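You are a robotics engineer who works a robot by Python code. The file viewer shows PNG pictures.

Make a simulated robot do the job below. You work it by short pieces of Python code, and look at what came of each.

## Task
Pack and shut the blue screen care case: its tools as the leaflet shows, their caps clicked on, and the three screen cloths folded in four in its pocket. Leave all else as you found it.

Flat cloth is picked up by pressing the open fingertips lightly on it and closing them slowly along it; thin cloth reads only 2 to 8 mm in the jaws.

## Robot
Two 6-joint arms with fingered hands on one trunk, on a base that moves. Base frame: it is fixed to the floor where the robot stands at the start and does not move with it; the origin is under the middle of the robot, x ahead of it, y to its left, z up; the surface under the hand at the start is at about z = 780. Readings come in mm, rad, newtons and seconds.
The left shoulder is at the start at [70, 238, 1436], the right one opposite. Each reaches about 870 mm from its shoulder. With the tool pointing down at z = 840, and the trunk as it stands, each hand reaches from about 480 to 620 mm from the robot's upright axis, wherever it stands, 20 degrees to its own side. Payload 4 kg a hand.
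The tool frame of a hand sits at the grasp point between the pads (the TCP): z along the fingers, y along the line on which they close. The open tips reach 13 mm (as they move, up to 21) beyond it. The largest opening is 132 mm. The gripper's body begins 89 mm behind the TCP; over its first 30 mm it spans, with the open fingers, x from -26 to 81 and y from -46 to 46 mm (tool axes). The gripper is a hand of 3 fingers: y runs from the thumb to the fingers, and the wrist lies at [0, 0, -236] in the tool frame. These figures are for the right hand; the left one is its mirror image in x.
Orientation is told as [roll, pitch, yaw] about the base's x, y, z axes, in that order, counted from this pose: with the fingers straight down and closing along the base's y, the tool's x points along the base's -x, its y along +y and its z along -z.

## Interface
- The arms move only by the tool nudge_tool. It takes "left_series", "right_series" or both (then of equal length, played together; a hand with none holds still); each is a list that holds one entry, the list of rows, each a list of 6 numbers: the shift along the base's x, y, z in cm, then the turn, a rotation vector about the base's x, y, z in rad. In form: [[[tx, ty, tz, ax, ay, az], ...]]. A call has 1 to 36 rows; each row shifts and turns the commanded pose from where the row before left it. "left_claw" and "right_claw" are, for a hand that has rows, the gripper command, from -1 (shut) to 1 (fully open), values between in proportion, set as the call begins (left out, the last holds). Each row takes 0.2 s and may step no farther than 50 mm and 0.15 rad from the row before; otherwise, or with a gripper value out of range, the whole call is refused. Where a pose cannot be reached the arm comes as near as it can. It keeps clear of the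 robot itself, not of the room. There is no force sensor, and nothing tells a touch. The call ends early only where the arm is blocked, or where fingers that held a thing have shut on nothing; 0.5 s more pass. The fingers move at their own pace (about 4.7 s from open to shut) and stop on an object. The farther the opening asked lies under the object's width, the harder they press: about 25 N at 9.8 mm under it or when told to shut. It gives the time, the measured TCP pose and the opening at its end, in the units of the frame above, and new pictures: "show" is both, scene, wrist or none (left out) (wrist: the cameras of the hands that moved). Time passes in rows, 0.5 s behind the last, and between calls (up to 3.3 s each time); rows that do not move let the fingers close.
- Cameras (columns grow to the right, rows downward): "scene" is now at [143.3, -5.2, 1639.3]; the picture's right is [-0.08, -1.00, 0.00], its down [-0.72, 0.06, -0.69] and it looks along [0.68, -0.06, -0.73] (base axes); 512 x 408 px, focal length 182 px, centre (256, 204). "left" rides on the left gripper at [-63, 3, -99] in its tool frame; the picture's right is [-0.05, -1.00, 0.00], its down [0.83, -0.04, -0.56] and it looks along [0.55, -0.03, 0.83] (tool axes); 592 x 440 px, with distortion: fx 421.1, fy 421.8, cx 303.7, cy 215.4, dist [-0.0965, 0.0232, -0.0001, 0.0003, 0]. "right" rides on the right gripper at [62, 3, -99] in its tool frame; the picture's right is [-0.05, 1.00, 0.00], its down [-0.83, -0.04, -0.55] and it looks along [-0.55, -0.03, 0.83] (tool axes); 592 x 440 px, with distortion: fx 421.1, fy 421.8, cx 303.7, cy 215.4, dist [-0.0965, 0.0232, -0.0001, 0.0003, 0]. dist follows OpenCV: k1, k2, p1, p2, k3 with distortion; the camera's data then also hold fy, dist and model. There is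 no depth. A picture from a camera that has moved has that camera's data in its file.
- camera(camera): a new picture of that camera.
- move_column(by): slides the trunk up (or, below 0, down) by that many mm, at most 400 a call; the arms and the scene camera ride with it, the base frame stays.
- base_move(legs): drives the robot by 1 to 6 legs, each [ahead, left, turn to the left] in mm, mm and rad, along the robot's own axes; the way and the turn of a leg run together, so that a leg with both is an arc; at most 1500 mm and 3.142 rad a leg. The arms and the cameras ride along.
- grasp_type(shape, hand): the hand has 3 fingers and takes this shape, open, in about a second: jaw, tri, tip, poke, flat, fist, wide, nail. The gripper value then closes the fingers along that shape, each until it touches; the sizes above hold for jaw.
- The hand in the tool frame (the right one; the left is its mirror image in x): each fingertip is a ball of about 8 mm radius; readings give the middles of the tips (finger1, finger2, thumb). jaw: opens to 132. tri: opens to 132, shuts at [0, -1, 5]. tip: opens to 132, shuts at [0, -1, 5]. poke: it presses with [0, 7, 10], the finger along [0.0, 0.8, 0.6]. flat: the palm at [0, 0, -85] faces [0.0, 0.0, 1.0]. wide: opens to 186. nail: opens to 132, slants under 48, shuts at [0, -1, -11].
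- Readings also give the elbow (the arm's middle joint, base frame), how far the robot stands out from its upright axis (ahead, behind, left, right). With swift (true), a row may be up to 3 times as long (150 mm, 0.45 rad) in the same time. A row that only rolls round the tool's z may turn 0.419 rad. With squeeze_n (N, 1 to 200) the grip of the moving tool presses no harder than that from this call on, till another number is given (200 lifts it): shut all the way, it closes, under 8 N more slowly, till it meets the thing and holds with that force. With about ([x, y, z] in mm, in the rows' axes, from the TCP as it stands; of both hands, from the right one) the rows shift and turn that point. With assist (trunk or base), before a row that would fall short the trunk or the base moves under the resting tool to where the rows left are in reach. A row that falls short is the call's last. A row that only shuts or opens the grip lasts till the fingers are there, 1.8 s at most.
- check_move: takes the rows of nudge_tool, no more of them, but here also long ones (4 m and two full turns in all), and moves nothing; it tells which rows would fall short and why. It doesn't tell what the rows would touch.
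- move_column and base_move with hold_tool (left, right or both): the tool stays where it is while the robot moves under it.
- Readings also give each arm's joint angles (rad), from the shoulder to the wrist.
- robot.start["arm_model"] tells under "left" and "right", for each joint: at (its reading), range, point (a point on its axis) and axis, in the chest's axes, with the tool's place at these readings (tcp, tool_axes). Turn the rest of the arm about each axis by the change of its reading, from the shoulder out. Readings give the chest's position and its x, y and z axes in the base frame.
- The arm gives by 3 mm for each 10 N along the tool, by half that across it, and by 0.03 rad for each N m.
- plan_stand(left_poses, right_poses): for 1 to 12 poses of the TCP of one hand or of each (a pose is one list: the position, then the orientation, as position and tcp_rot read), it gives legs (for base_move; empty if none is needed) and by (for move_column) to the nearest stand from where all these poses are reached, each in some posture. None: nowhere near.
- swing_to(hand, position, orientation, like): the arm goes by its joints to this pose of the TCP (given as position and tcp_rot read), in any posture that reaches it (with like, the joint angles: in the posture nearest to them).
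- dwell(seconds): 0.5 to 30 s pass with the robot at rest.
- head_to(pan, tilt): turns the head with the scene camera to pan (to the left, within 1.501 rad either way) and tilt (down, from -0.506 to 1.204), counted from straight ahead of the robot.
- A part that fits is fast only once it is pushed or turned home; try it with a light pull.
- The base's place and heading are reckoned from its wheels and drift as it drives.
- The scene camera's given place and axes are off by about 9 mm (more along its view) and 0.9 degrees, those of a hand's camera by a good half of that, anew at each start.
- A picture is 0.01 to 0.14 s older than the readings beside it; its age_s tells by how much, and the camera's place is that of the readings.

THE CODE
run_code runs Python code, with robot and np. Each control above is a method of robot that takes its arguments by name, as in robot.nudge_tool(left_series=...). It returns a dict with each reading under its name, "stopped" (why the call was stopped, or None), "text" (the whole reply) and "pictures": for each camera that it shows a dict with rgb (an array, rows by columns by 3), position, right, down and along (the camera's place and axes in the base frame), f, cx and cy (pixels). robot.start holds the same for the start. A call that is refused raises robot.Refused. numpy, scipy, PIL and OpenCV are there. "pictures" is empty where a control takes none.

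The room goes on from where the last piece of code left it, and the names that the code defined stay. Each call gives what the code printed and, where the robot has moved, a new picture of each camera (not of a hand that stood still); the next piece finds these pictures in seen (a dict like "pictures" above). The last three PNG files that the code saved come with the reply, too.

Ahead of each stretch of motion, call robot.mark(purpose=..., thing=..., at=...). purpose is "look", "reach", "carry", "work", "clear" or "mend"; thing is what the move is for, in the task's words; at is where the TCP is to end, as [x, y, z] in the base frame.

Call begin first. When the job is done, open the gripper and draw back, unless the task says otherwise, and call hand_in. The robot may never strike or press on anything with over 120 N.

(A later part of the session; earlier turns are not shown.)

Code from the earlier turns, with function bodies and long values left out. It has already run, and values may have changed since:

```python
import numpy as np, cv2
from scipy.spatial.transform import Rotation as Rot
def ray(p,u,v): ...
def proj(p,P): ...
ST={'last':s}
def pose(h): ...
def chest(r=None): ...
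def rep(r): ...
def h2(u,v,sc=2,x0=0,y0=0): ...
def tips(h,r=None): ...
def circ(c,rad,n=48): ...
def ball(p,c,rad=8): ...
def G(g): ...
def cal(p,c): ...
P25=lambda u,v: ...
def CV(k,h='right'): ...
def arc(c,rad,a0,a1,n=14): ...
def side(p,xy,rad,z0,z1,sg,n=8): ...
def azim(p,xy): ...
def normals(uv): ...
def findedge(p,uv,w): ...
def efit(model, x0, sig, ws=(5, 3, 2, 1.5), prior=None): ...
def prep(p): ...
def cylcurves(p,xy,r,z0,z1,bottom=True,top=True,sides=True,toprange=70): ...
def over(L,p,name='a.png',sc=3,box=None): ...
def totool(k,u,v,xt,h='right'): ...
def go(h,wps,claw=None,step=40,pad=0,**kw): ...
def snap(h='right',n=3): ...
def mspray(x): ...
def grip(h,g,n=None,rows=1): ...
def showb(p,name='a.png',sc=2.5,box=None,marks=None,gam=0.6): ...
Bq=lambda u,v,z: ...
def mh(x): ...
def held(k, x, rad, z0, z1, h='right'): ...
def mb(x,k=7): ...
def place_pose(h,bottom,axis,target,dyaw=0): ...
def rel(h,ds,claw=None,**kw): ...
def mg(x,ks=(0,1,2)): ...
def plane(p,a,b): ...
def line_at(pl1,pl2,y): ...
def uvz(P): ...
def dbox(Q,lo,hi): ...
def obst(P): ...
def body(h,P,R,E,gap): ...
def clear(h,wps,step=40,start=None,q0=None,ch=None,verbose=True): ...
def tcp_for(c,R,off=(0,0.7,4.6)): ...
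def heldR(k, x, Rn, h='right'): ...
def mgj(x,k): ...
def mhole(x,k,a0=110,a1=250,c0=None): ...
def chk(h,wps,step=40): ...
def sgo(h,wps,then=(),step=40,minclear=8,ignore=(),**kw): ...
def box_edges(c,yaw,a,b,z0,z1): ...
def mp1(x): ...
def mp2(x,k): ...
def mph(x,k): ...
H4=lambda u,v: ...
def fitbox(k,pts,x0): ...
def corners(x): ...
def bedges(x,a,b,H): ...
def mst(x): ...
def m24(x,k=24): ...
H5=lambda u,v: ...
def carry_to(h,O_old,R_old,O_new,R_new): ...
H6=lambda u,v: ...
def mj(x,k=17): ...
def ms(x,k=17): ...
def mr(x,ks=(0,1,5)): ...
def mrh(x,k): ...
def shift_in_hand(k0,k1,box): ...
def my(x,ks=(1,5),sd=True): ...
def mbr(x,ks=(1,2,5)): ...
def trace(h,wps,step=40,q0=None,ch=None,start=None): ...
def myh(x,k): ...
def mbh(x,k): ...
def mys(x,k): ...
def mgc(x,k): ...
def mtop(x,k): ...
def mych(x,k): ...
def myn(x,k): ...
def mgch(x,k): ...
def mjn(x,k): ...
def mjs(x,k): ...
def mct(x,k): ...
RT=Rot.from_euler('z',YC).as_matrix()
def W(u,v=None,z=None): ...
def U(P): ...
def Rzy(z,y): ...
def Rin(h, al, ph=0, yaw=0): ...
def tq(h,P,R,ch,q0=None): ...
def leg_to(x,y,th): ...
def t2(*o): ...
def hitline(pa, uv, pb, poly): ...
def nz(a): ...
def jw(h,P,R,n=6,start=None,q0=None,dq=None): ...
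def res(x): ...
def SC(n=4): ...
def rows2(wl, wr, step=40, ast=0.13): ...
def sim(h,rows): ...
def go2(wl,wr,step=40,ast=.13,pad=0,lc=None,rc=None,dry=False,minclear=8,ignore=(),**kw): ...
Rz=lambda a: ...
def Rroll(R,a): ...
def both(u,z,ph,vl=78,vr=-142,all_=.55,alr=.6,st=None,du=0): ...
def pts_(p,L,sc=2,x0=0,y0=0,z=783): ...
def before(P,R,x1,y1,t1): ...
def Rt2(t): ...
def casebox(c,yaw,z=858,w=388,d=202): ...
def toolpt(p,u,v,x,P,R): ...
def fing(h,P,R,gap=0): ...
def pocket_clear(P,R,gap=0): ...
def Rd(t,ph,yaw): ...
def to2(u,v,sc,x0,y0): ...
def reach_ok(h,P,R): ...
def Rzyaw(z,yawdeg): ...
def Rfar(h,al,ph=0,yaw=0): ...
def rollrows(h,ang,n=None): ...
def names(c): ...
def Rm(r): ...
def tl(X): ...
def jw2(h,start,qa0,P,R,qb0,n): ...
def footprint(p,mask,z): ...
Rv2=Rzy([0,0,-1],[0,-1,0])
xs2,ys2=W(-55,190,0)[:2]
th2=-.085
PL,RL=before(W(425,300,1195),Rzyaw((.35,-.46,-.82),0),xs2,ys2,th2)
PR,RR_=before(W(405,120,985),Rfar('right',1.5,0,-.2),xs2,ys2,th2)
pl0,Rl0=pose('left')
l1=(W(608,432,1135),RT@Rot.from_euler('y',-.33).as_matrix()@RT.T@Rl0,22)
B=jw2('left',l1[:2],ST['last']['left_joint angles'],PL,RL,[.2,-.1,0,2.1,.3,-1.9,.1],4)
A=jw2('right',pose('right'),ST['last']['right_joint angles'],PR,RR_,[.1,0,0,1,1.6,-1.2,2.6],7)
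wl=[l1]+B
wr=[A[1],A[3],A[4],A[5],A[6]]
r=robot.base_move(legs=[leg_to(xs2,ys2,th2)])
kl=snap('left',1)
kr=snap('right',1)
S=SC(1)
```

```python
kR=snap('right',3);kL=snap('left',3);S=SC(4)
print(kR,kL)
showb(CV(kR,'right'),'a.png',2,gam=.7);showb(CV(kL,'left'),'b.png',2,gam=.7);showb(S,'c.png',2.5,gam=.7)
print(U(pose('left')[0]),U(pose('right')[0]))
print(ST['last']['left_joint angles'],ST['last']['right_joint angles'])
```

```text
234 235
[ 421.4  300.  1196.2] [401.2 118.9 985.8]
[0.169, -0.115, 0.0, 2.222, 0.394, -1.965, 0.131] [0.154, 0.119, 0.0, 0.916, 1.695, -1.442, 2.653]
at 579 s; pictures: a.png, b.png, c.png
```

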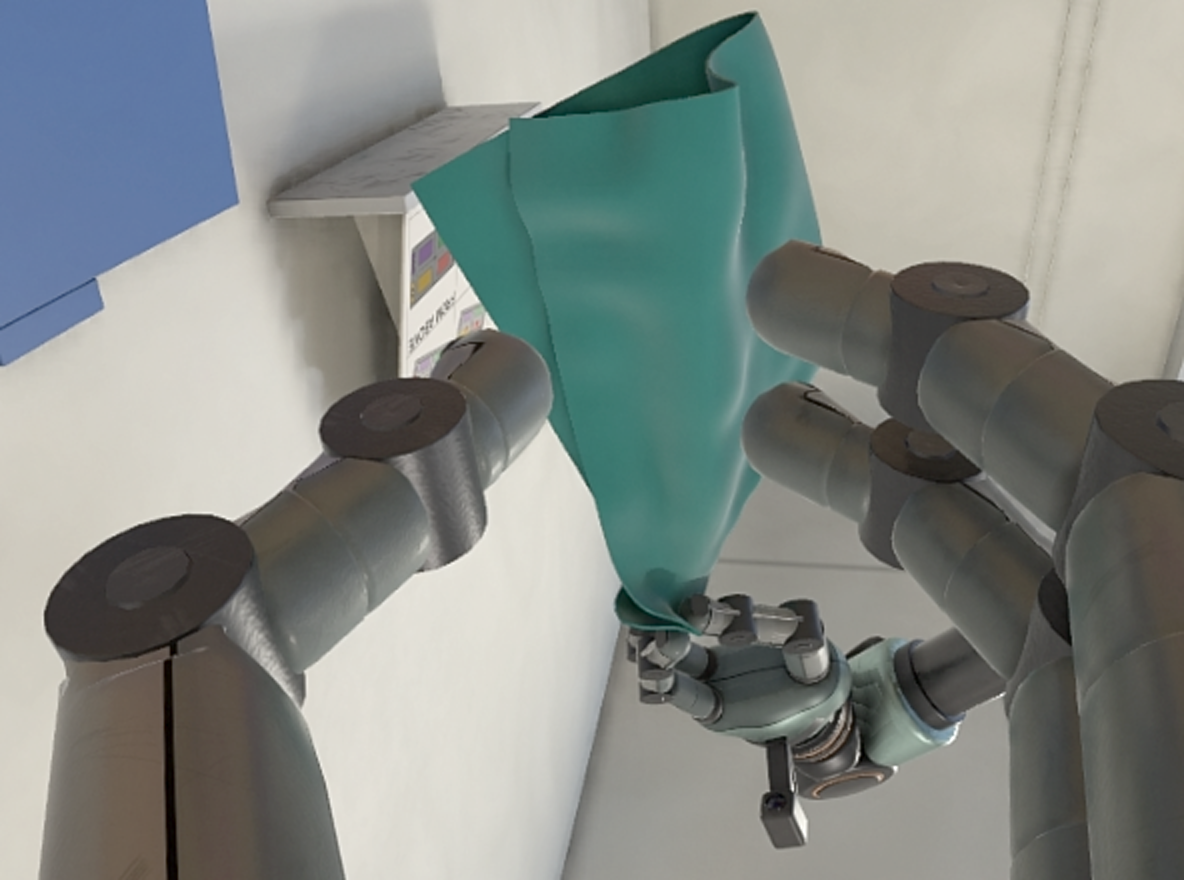

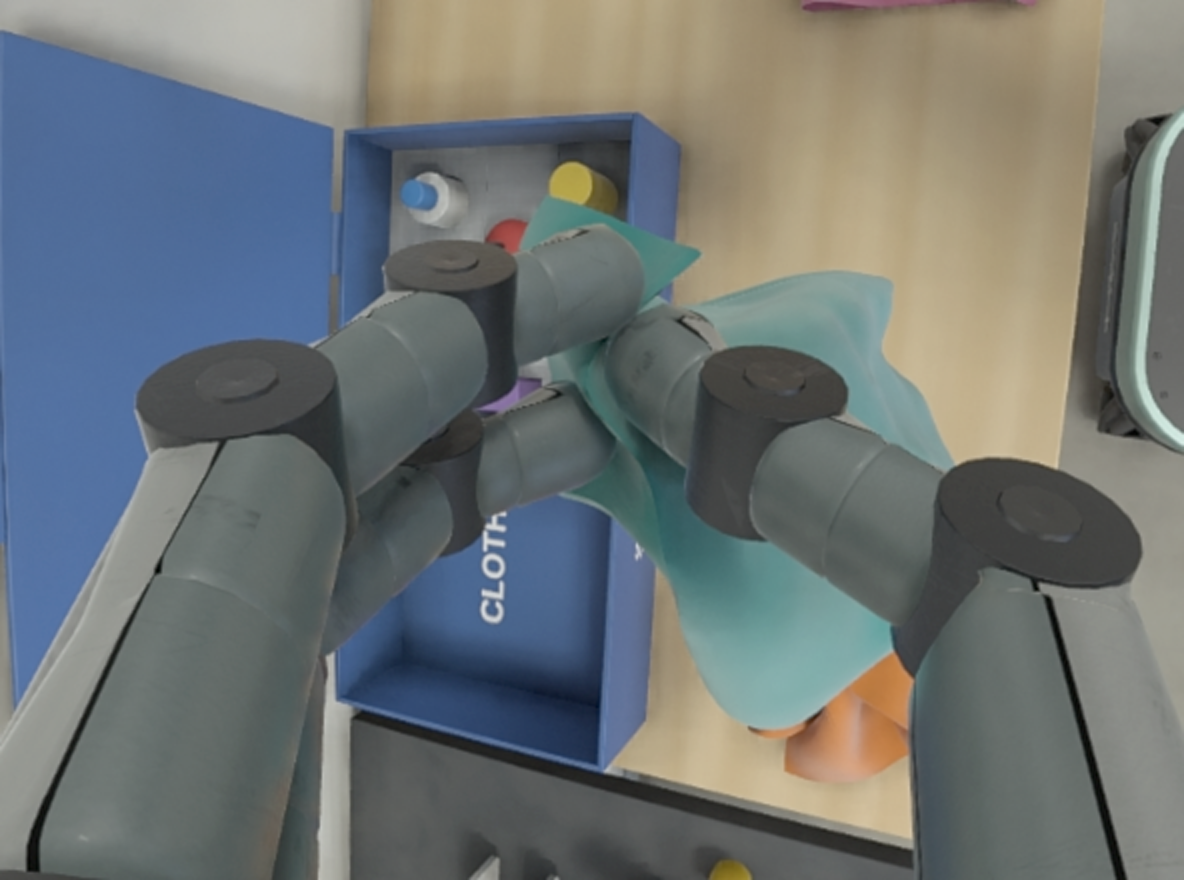

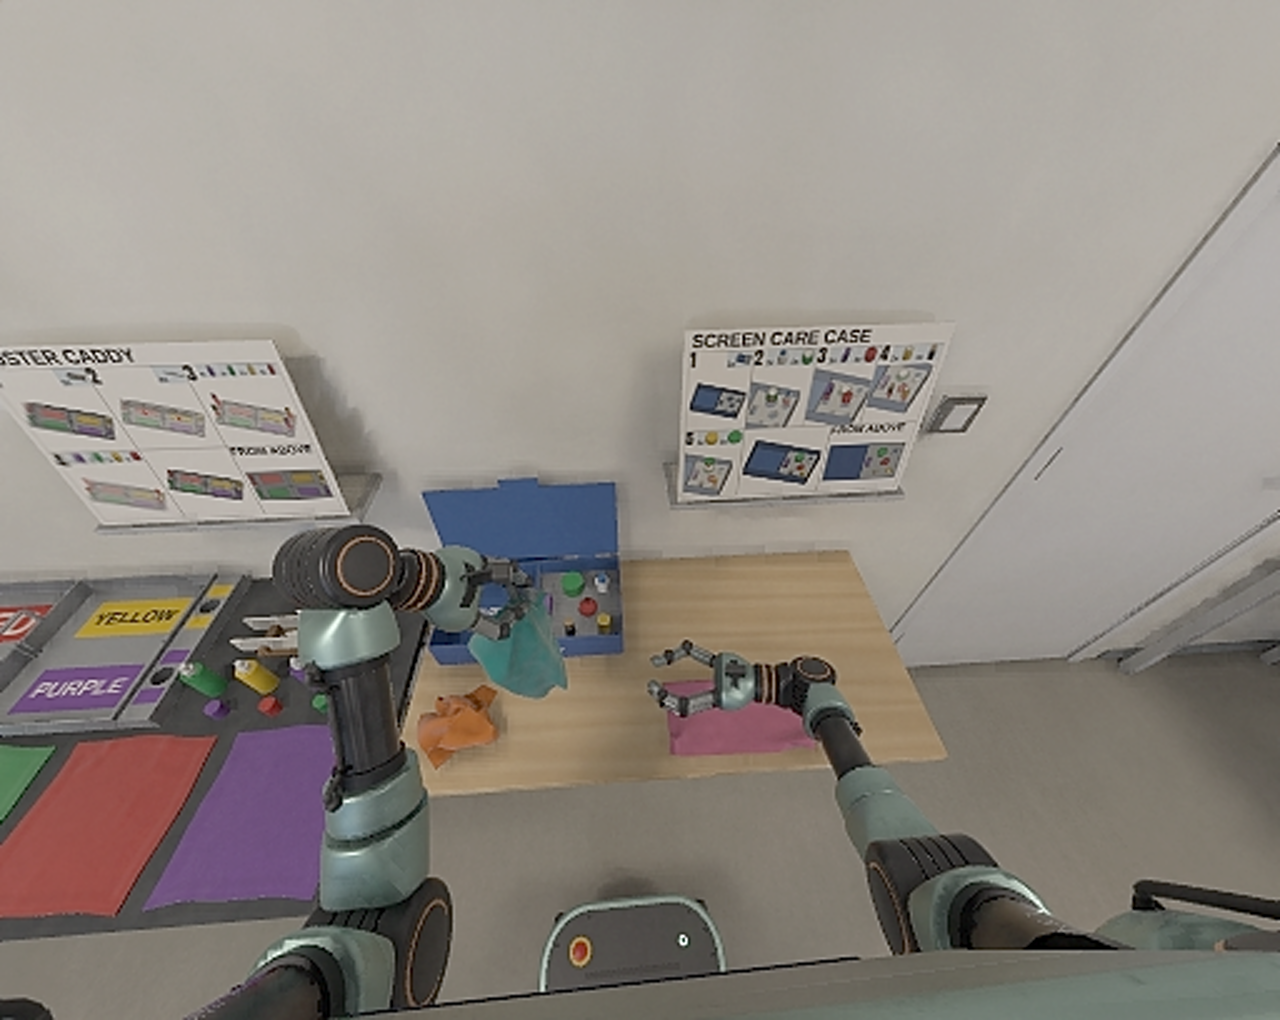

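```python
S=SC(8)
showb(S,'c.png',12,(175,215,255,290),gam=.7)
showb(CV(kR,'right'),'a.png',4,(190,0,440,340),gam=.7)
```

```text
at 579 s; pictures: c.png, a.png
```

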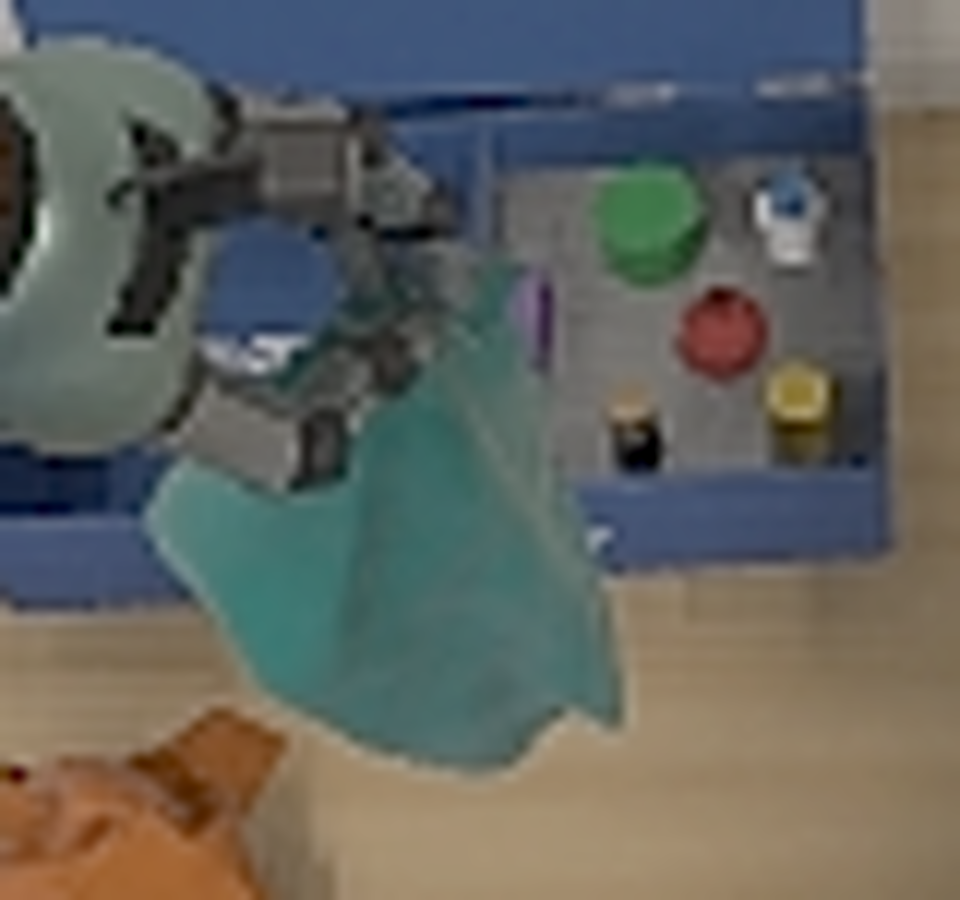

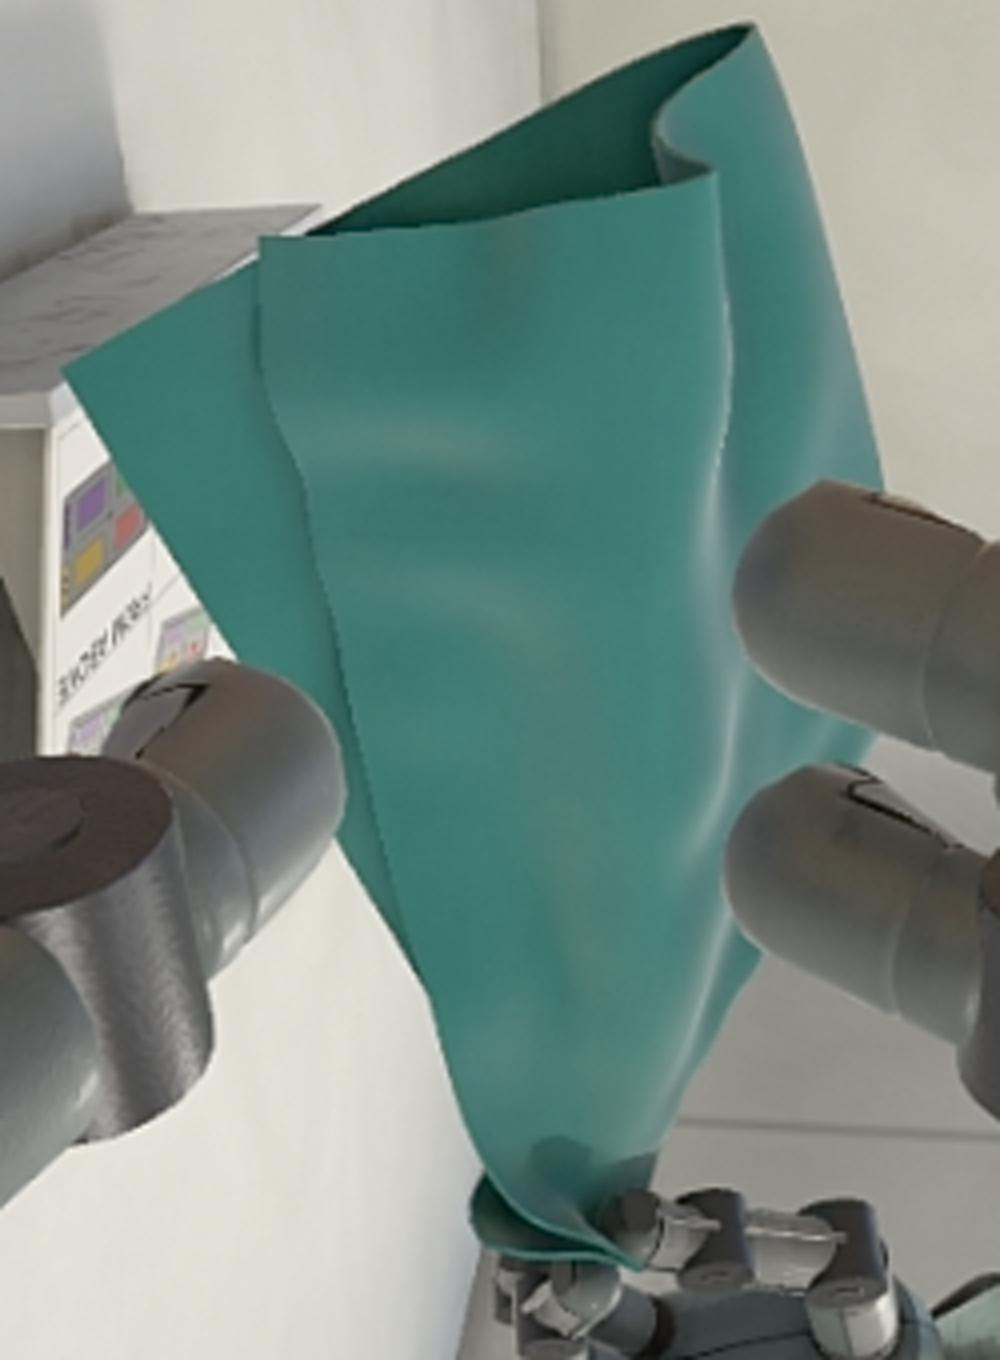

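```python
pR=CV(kR,'right');pL=CV(kL,'left')
for n,uv in dict(A=(510,121),B=(413,186),lobe=(738,87),fold=(756,13)).items():
    o,d=ray(pR,*h2(*uv,2,0,0));d=d/np.linalg.norm(d)
    print(n)
    for t in range(180,480,25):
        X=o+t*d;s=proj(S,X)[0];l=proj(pL,X)[0]
        print('  ',t,U(X).round(),'dist to pinch',round(np.linalg.norm(X-pose('left')[0])),'scene',((s-[175,215]+.5)*12).round(),'left',((l+.5)*2).round())
```

```text
A
   180 [439. 184. 958.] dist to pinch 265 scene [866. 614.] left [802.  71.]
   205 [447. 208. 962.] dist to pinch 253 scene [799. 594.] left [779. 128.]
   230 [454. 231. 966.] dist to pinch 243 scene [731. 574.] left [755. 186.]
   255 [462. 255. 970.] dist to pinch 234 scene [664. 554.] left [732. 243.]
   280 [470. 278. 974.] dist to pinch 229 scene [597. 534.] left [708. 301.]
   305 [477. 302. 978.] dist to pinch 226 scene [530. 515.] left [685. 358.]
   330 [485. 325. 982.] dist to pinch 225 scene [463. 495.] left [661. 415.]
   355 [492. 349. 985.] dist to pinch 228 scene [396. 475.] left [638. 472.]
   380 [500. 372. 989.] dist to pinch 233 scene [330. 455.] left [615. 528.]
   405 [508. 396. 993.] dist to pinch 240 scene [263. 436.] left [593. 583.]
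   430 [515. 419. 997.] dist to pinch 250 scene [197. 416.] left [570. 637.]
   455 [ 523.  443. 1001.] dist to pinch 262 scene [131. 397.] left [548. 690.]
B
   180 [458. 175. 968.] dist to pinch 262 scene [889. 548.] left [751.  42.]
   205 [468. 197. 974.] dist to pinch 250 scene [825. 520.] left [721.  96.]
   230 [479. 219. 979.] dist to pinch 239 scene [762. 491.] left [690. 150.]
   255 [489. 241. 984.] dist to pinch 230 scene [698. 462.] left [659. 205.]
   280 [499. 264. 990.] dist to pinch 223 scene [635. 434.] left [628. 260.]
   305 [509. 286. 995.] dist to pinch 220 scene [573. 406.] left [597. 315.]
   330 [ 520.  308. 1001.] dist to pinch 219 scene [510. 378.] left [566. 369.]
   355 [ 530.  330. 1006.] dist to pinch 221 scene [448. 350.] left [535. 424.]
   380 [ 540.  352. 1011.] dist to pinch 226 scene [386. 322.] left [505. 478.]
   405 [ 550.  374. 1017.] dist to pinch 233 scene [325. 294.] left [475. 531.]
   430 [ 560.  397. 1022.] dist to pinch 243 scene [263. 266.] left [446. 584.]
   455 [ 571.  419. 1027.] dist to pinch 255 scene [202. 239.] left [417. 635.]
lobe
   180 [394. 193. 954.] dist to pinch 266 scene [847. 747.] left [918.  90.]
   205 [395. 218. 958.] dist to pinch 254 scene [774. 746.] left [911. 152.]
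   230 [397. 243. 961.] dist to pinch 243 scene [700. 744.] left [903. 215.]
   255 [398. 267. 964.] dist to pinch 235 scene [625. 742.] left [895. 279.]
   280 [399. 292. 968.] dist to pinch 230 scene [550. 740.] left [887. 343.]
   305 [401. 317. 971.] dist to pinch 227 scene [474. 738.] left [878. 407.]
   330 [402. 342. 975.] dist to pinch 226 scene [397. 736.] left [869. 472.]
   355 [403. 366. 978.] dist to pinch 229 scene [320. 734.] left [860. 536.]
   380 [405. 391. 981.] dist to pinch 234 scene [242. 732.] left [850. 600.]
   405 [406. 416. 985.] dist to pinch 242 scene [163. 730.] left [841. 664.]
   430 [407. 441. 988.] dist to pinch 252 scene [ 84. 728.] left [831. 726.]
   455 [409. 465. 991.] dist to pinch 263 scene [  4. 726.] left [821. 788.]
fold
   180 [391. 195. 941.] dist to pinch 278 scene [845. 773.] left [927. 103.]
   205 [392. 220. 942.] dist to pinch 268 scene [772. 775.] left [922. 164.]
   230 [392. 245. 944.] dist to pinch 260 scene [699. 777.] left [916. 226.]
   255 [393. 270. 945.] dist to pinch 254 scene [625. 779.] left [909. 288.]
   280 [394. 294. 947.] dist to pinch 251 scene [551. 781.] left [903. 350.]
   305 [395. 319. 948.] dist to pinch 250 scene [476. 783.] left [896. 411.]
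   330 [396. 344. 950.] dist to pinch 252 scene [401. 785.] left [889. 472.]
   355 [397. 369. 951.] dist to pinch 256 scene [326. 787.] left [882. 532.]
   380 [398. 394. 953.] dist to pinch 262 scene [250. 789.] left [874. 591.]
   405 [399. 419. 954.] dist to pinch 271 scene [174. 790.] left [867. 649.]
   430 [400. 444. 956.] dist to pinch 281 scene [ 97. 792.] left [859. 706.]
   455 [400. 469. 957.] dist to pinch 293 scene [ 20. 794.] left [851. 762.]
at 579 s; pictures: none, as the robot has not moved
```

```python
P0,R0=pose('left');R1=Rzyaw((.35,-.46,-.82),-88)
print(Rot.from_matrix(R0.T@R1).as_rotvec())
robot.mark(purpose='carry',thing='teal screen cloth',at=W(415,305,1196).tolist())
r=go2([(W(415,305,1196),R1)],[None],ast=.14,pad=4)
kR=snap('right',2)
showb(CV(kR,'right'),'a.png',2,gam=.7)
```

```text
[ 0.  -0.   1.3]
left rows 14 err 0.0 q [0.16, -0.07, 2.23, 0.44, -1.96, -1.18] q1min -0.1 {}
right rows 14 err 0.0 q [0.16, 0.11, 0.9, 1.69, -1.44, 2.65] q1min 0.11 {}
hands apart 302 
left [438.9, 270.8, 1195.2] [0.55, 0.288, -3.011] gap 3.5 | right [410.5, 85.9, 985.2] [0.051, -1.501, 1.244] gap 27.2 | t 582.7 stopped None
at 583 s; pictures: scene, left, a.png
```

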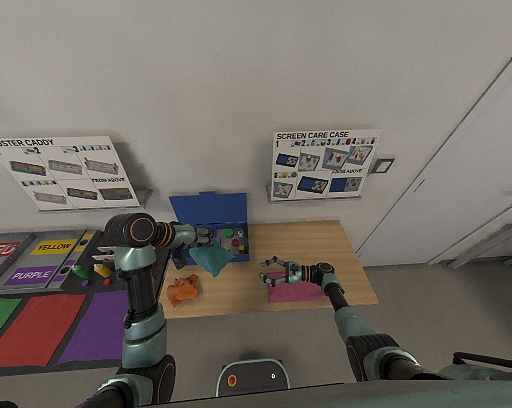

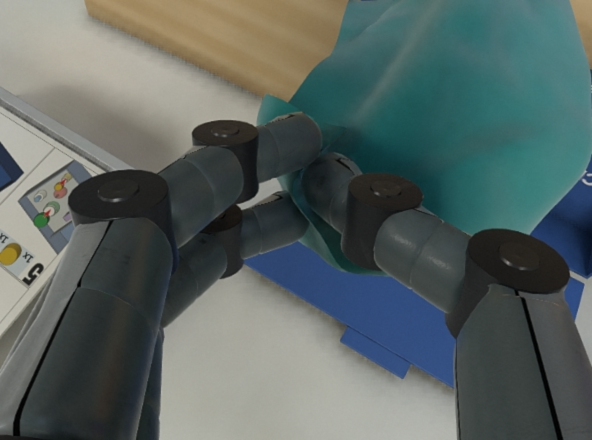

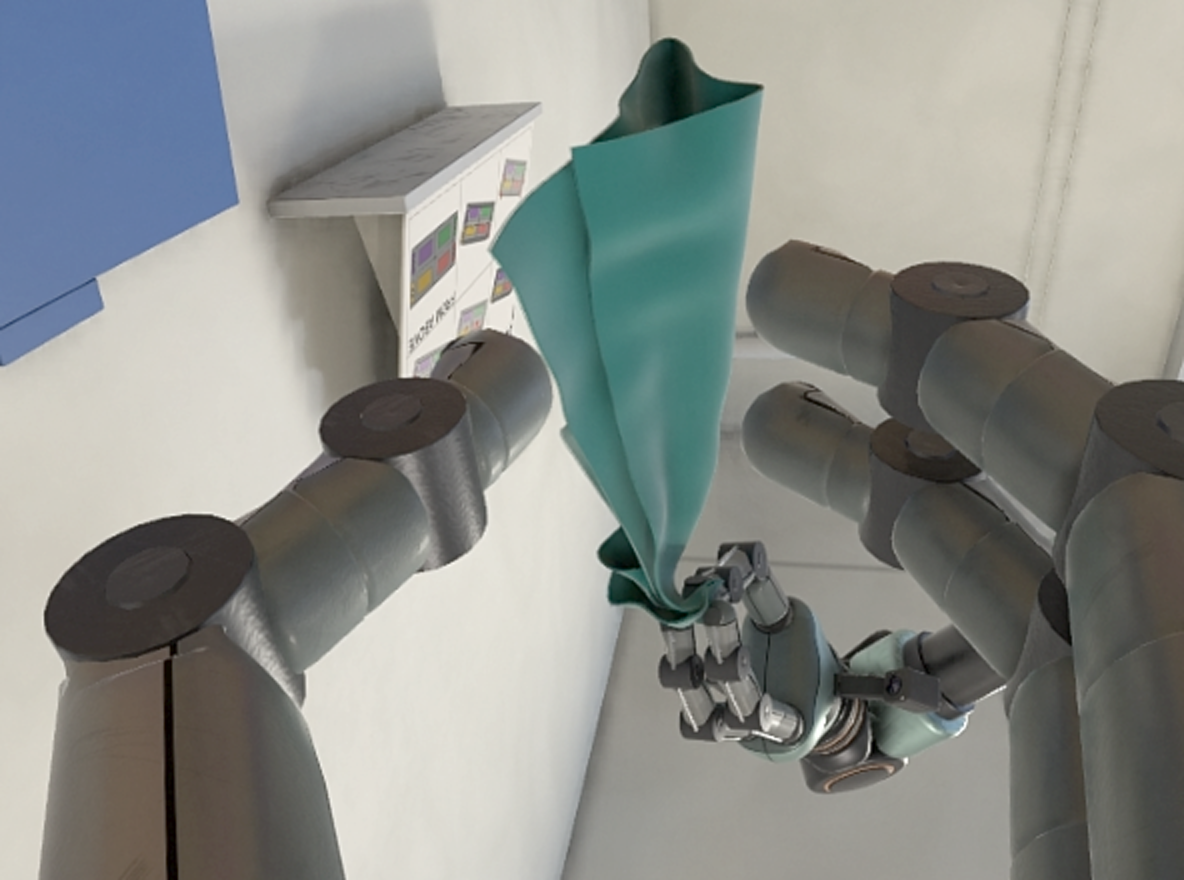

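```python
kR=snap('right',3);kL=snap('left',3);S=SC(8)
showb(CV(kR,'right'),'a.png',2,gam=.7);showb(CV(kL,'left'),'b.png',2,gam=.7);showb(S,'c.png',12,(175,215,255,290),gam=.7)
```

```text
at 583 s; pictures: a.png, b.png, c.png
```

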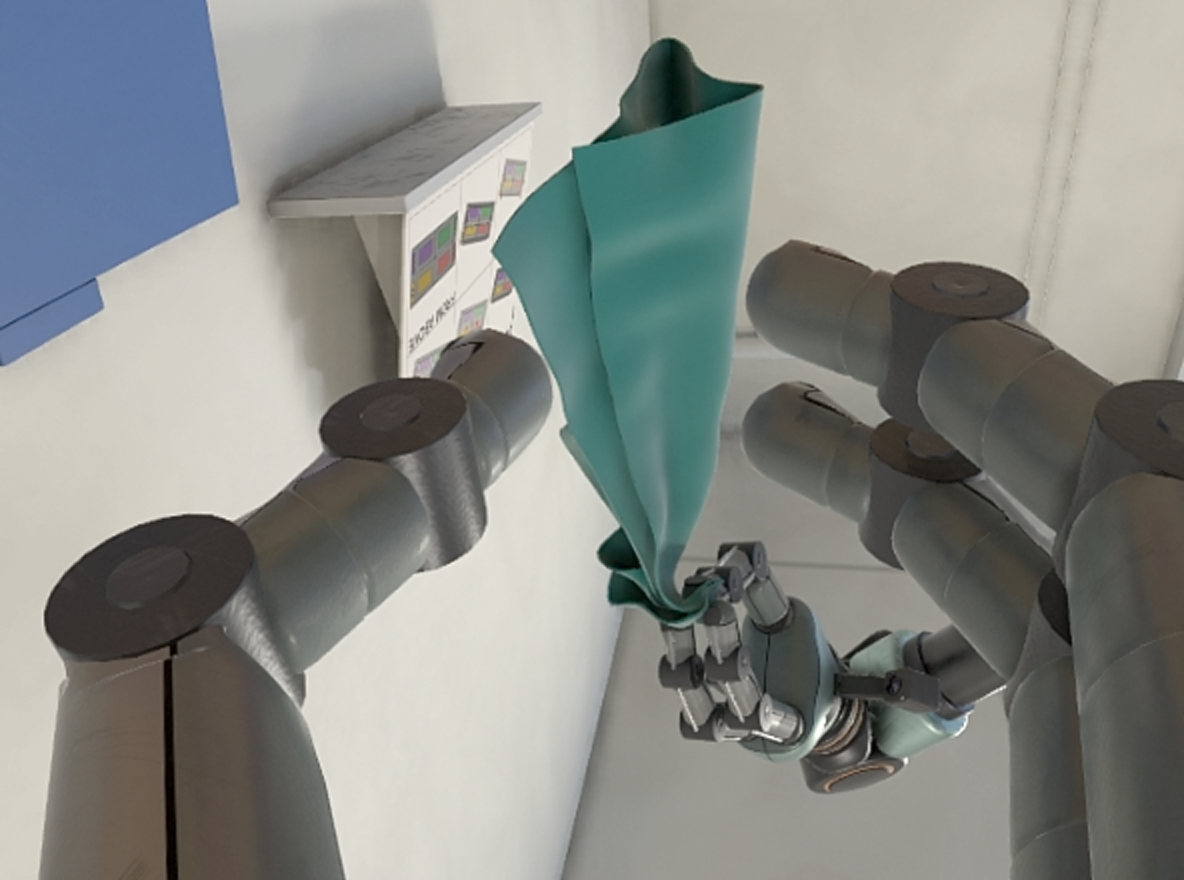

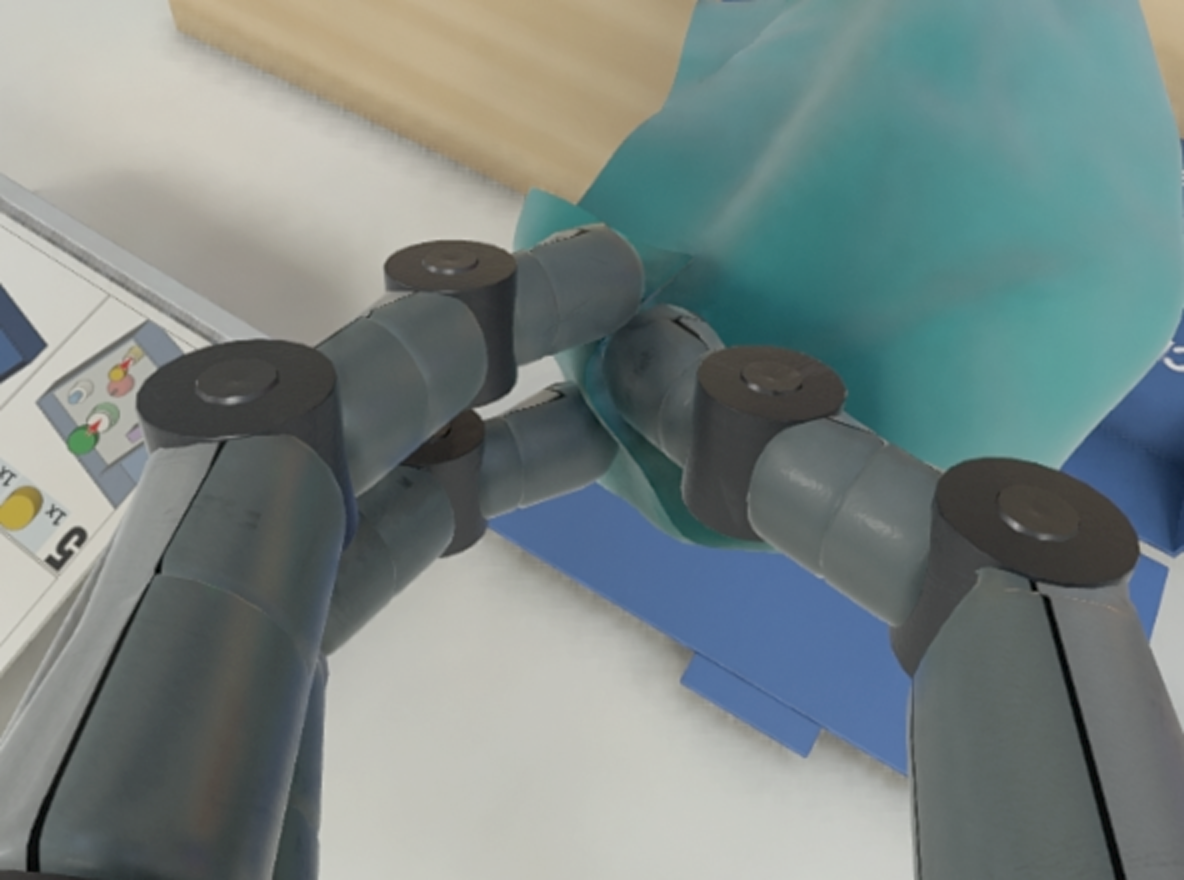

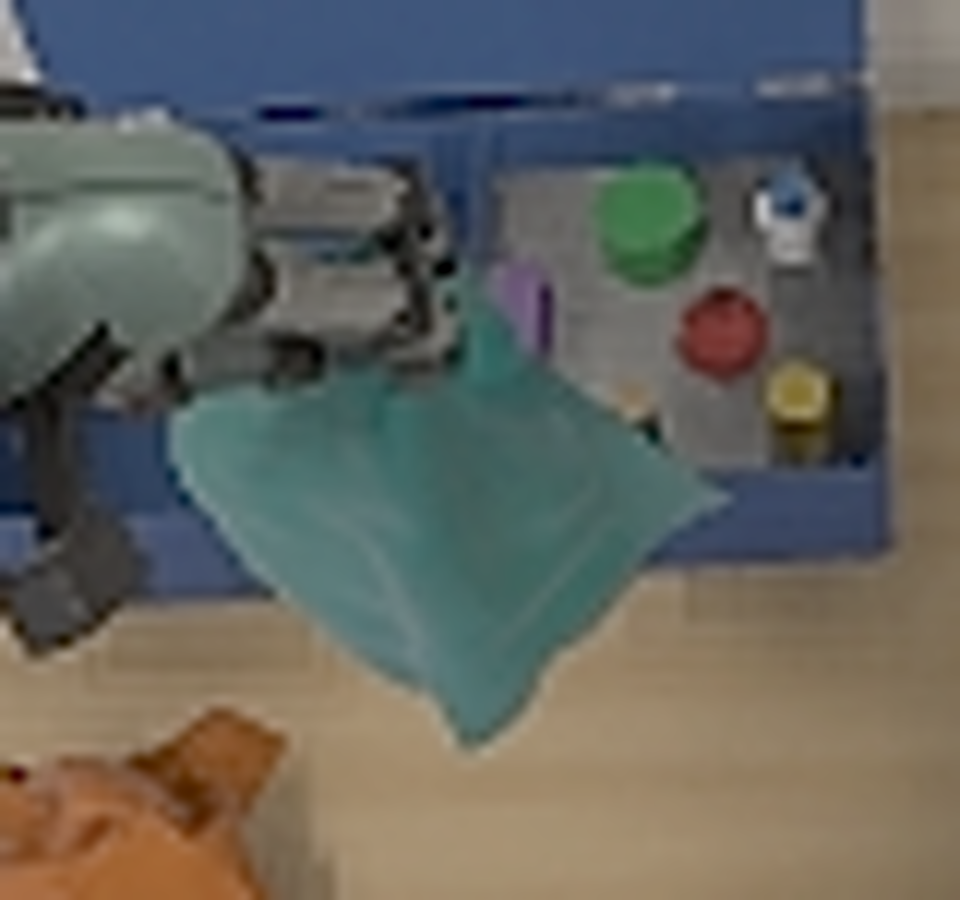

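```python
pR=CV(kR,'right')
B_,e=t2((kR,491,251),(S,*to2(735,497,12,175,215)));print('B',B_,e)
print('lobe',t2((kR,763,86),(S,*to2(472,752,12,175,215))))
poly=[to2(*p,12,175,215) for p in [(735,497),(665,545),(610,610),(550,665),(520,720),(475,752)]]
print('A',hitline(pR,(572,148),S,poly))
print('hem',hitline(pR,(522,205),S,poly),hitline(pR,(560,168),S,poly))
poly2=[to2(*p,12,175,215) for p in [(735,497),(690,468),(640,432),(590,398),(545,365),(510,325),(480,280)]]
for uv in [(515,290),(535,340),(555,390)]: print('side',hitline(pR,uv,S,poly2))
```

```text
B [ 464.   227.6 1000.3] [1.4, 1.4]
lobe (array([393.9, 316.8, 971.7]), [1.6, 1.6])
A (array([446.7, 264.4, 979.8]), np.float64(0.1))
hem (array([458.2, 245.8, 991.8]), np.float64(0.1)) (array([449.5, 259.2, 984.5]), np.float64(0.1))
side (array([ 457. ,  227.3, 1010.7]), np.float64(1.4))
side (array([ 452.2,  225.4, 1024.9]), np.float64(0.0))
side (array([ 451.8,  238.7, 1047.6]), np.float64(0.0))
at 583 s; pictures: none, as the robot has not moved
```

```python
for yaw in (0,.1,.2):
    R=Rfar('right',1.55,0,yaw);P=W(457,240,1006)-4.5*R[:,2]
    print(yaw,tq('right',P,R,chest(),ST['last']['right_joint angles']),reach_ok('right',P,R))
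Rq=Rfar('right',1.55,0,.08);Pq=W(457,240,1006)-4.5*Rq[:,2]
Pa=Pq-38*Rq[:,2]
robot.mark(purpose='reach',thing='teal screen cloth corner',at=Pq.tolist())
r=go2([None],[(Pa,Rq)],step=25,pad=1,rc=G(30))
kR2=snap('right',2)
showb(CV(kR2,'right'),'a.png',2,gam=.7)
```

```text
0 ([0.65, -0.08, 0.19, 1.53, -1.45, 2.42], np.float64(9.5)) False
0.1 ([0.68, -0.08, 0.19, 1.46, -1.48, 2.44], np.float64(20.2)) False
0.2 ([0.7, -0.08, 0.19, 1.4, -1.52, 2.46], np.float64(31.2)) False
left rows 6 err 0.0 q [0.16, -0.07, 2.23, 0.45, -1.96, -1.17] q1min -0.07 {}
right rows 6 err 17.9 q [0.68, -0.02, 0.19, 1.49, -1.53, 2.44] q1min -0.02 {}
hands apart 252 right hand would fall short: row 4, 5 (row 4: the arm is stretched; short by 13.0 mm and 0.035 rad; the last pose is in reach with the trunk moved by -150.0 mm; with assist the robot looks for a place from which the rows are in reach)
left fingertips at the last pose, as now bent (base frame): [[429.0, 263.0, 1189.0], [450.0, 267.0, 1201.0], [440.0, 276.0, 1190.0]]
right fingertips at the last pose, as now bent (base frame): [[453.0, 166.0, 995.0], [453.0, 167.0, 1019.0], [498.0, 164.0, 1007.0]]
Traceback (most recent call last):
  File "code294", line 7, in <module>
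    r=go2([None],[(Pa,Rq)],step=25,pad=1,rc=G(30))
  File "code123", line 37, in go2
    if not ok or bad or dm<5: raise RuntimeError('NOT MOVED '+str(bad))
                              ^^^^^^^^^^^^^^^^^^^^^^^^^^^^^^^^^^^^^^^^^
RuntimeError: NOT MOVED {}
at 583 s; pictures: scene
```

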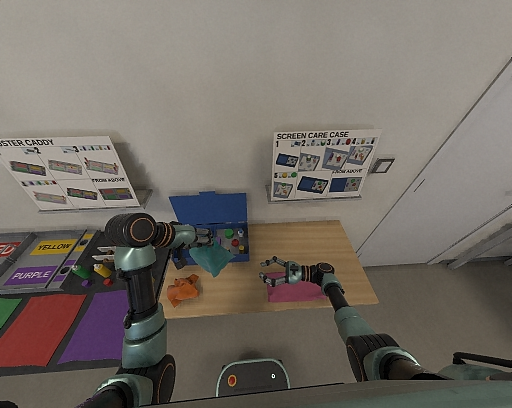

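```python
PL,RL=pose('left')
for d in [(-45,-30,15),(-50,-20,20),(-60,-20,10),(-40,-40,30),(-50,-30,0)]:
    for z in [(.35,-.46,-.82)]:
        Pl=PL+W(*d)
        Rq=Rfar('right',1.5,0,.05);Pq=W(457,240,1006)+W(*d)-4.5*Rq[:,2]
        print(d,tq('left',Pl,RL,chest(),ST['last']['left_joint angles']),reach_ok('left',Pl,RL),tq('right',Pq,Rq,chest(),ST['last']['right_joint angles']),reach_ok('right',Pq,Rq))
```

```text
(-45, -30, 15) ([0.01, -0.36, 2.4, 0.17, -2.01, -1.39], np.float64(10.6)) False ([0.34, -0.04, 0.79, 1.46, -1.56, 2.71], np.float64(0.0)) True
(-50, -20, 20) ([0.02, -0.2, 2.43, 0.36, -2.01, -1.25], np.float64(12.4)) False ([0.31, -0.06, 0.86, 1.44, -1.56, 2.74], np.float64(0.0)) True
(-60, -20, 10) ([-0.03, -0.26, 2.45, 0.3, -2.01, -1.31], np.float64(9.0)) False ([0.29, -0.06, 0.85, 1.44, -1.55, 2.72], np.float64(0.0)) True
(-40, -40, 30) ([0.03, -0.4, 2.4, 0.16, -2.01, -1.4], np.float64(17.6)) False ([0.33, -0.02, 0.87, 1.47, -1.58, 2.77], np.float64(0.0)) True
(-50, -30, 0) ([-0.01, -0.37, 2.39, 0.15, -2.01, -1.42], np.float64(3.5)) False ([0.37, -0.04, 0.7, 1.46, -1.56, 2.64], np.float64(0.0)) True
at 583 s; pictures: scene
```

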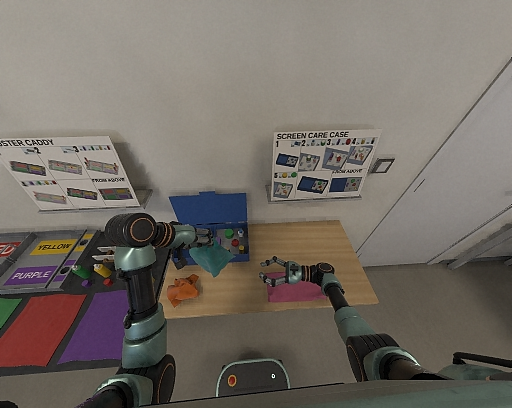

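```python
for d in [(-45,0,5),(-50,-10,10),(-40,-10,10)]:
    for z in [(.35,-.46,-.82),(.35,-.55,-.76),(.3,-.55,-.78)]:
        Pl=PL+W(*d);Rl=Rzyaw(z,-90)
        print(d,z,tq('left',Pl,Rl,chest(),ST['last']['left_joint angles']),reach_ok('left',Pl,Rl))
    for al,yaw in [(1.5,.05),(1.4,.05),(1.5,-.05)]:
        Rq=Rfar('right',al,0,yaw);Pq=W(457,240,1006)+W(*d)-4.5*Rq[:,2]
        print('   R',al,yaw,tq('right',Pq,Rq,chest(),ST['last']['right_joint angles']),reach_ok('right',Pq,Rq))
```

```text
(-45, 0, 5) (0.35, -0.46, -0.82) ([0.05, -0.09, 2.39, 0.43, -2.01, -1.21], np.float64(0.6)) True
(-45, 0, 5) (0.35, -0.55, -0.76) ([0.01, 0.09, 2.38, 0.7, -1.85, -1.04], np.float64(0.0)) True
(-45, 0, 5) (0.3, -0.55, -0.78) ([0.06, 0.09, 2.34, 0.72, -1.91, -1.04], np.float64(0.0)) True
   R 1.5 0.05 ([0.38, -0.09, 0.69, 1.42, -1.52, 2.65], np.float64(0.0)) True
   R 1.4 0.05 ([0.32, -0.1, 0.88, 1.31, -1.5, 2.77], np.float64(0.0)) True
   R 1.5 -0.05 ([0.27, -0.09, 0.86, 1.45, -1.44, 2.71], np.float64(0.0)) True
(-50, -10, 10) (0.35, -0.46, -0.82) ([0.02, -0.15, 2.42, 0.39, -2.01, -1.25], np.float64(5.7)) False
(-50, -10, 10) (0.35, -0.55, -0.76) ([0.01, 0.01, 2.4, 0.63, -1.9, -1.08], np.float64(0.0)) True
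(-50, -10, 10) (0.3, -0.55, -0.78) ([0.06, 0.01, 2.37, 0.65, -1.97, -1.07], np.float64(0.0)) True
   R 1.5 0.05 ([0.34, -0.07, 0.78, 1.43, -1.54, 2.69], np.float64(0.0)) True
   R 1.4 0.05 ([0.28, -0.08, 0.95, 1.32, -1.52, 2.81], np.float64(0.0)) True
   R 1.5 -0.05 ([0.23, -0.08, 0.93, 1.46, -1.46, 2.74], np.float64(0.0)) True
(-40, -10, 10) (0.35, -0.46, -0.82) ([0.05, -0.15, 2.38, 0.38, -2.01, -1.25], np.float64(4.7)) False
(-40, -10, 10) (0.35, -0.55, -0.76) ([0.04, 0.01, 2.37, 0.63, -1.9, -1.08], np.float64(0.0)) True
(-40, -10, 10) (0.3, -0.55, -0.78) ([0.08, 0.01, 2.33, 0.64, -1.96, -1.08], np.float64(0.0)) True
   R 1.5 0.05 ([0.39, -0.07, 0.7, 1.44, -1.53, 2.67], np.float64(0.0)) True
   R 1.4 0.05 ([0.32, -0.08, 0.88, 1.33, -1.51, 2.79], np.float64(0.0)) True
   R 1.5 -0.05 ([0.27, -0.08, 0.87, 1.47, -1.45, 2.72], np.float64(0.0)) True
at 583 s; pictures: scene
```

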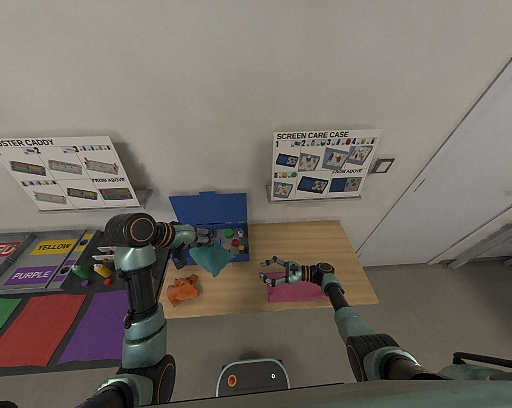

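```python
Pl=PL+W(-42,-5,3);Rl=Rzyaw((.35,-.5,-.79),-96)
Rq=Rfar('right',1.45,0,.03);Pa=W(412,183,1012)
robot.mark(purpose='reach',thing='teal screen cloth corner',at=W(413,230,1009).tolist())
r=go2([(Pl,Rl)],[(Pa,Rq)],step=12,pad=3,rc=G(30))
kR2=snap('right',2)
showb(CV(kR2,'right'),'a.png',2,gam=.7)
```

```text
left rows 9 err 0.0 q [0.04, -0.05, 2.37, 0.52, -1.95, -1.26] q1min -0.06 {}
right rows 9 err 0.0 q [0.31, 0.0, 0.85, 1.45, -1.55, 2.73] q1min 0.0 {}
hands apart 249 
left [396.8, 269.8, 1198.5] [0.567, 0.358, -3.112] gap 3.5 | right [425.7, 148.8, 1012.2] [0.005, -1.45, 1.513] gap 28.8 | t 585.1 stopped None
at 587 s; pictures: scene, right, left, a.png
```

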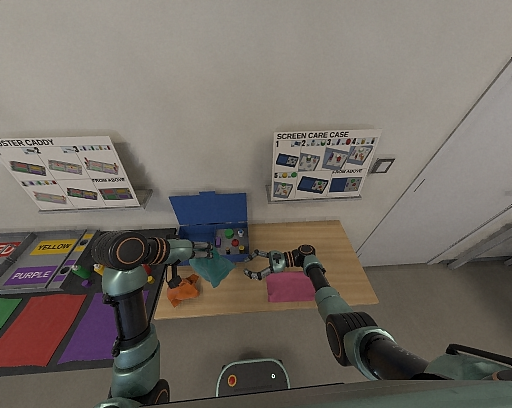

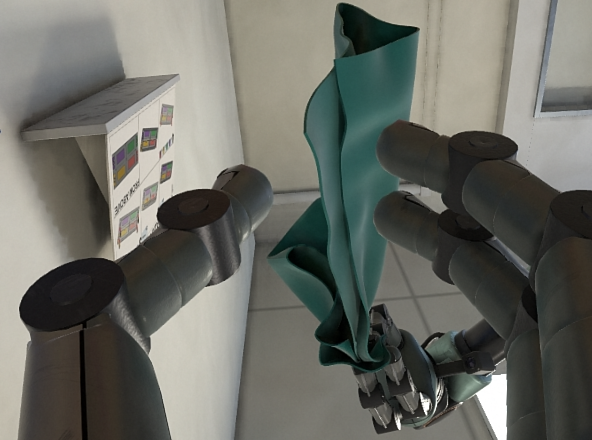

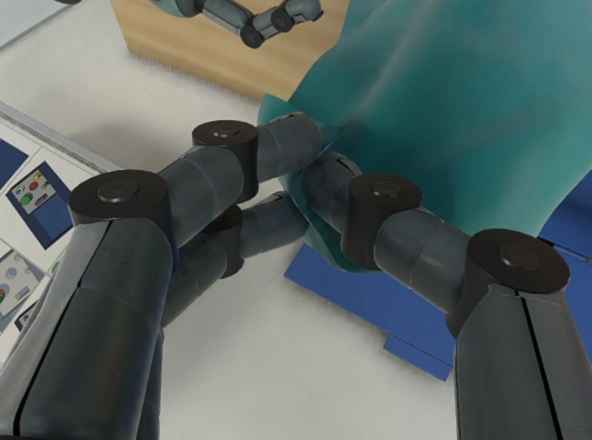

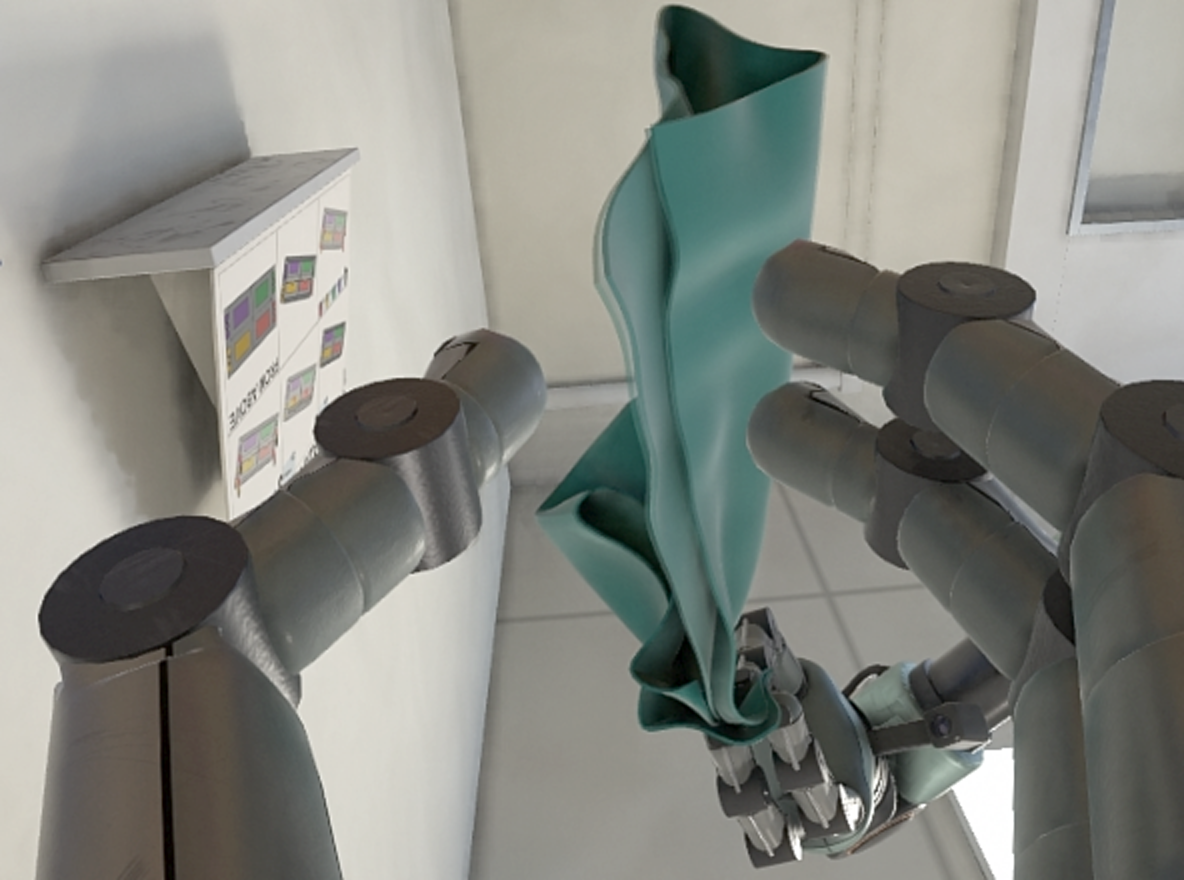

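```python
kR2=snap('right',3);S=SC(8)
showb(CV(kR2,'right'),'a.png',2,gam=.7);showb(S,'c.png',12,(185,225,275,300),gam=.7)
```

```text
at 588 s; pictures: a.png, c.png
```

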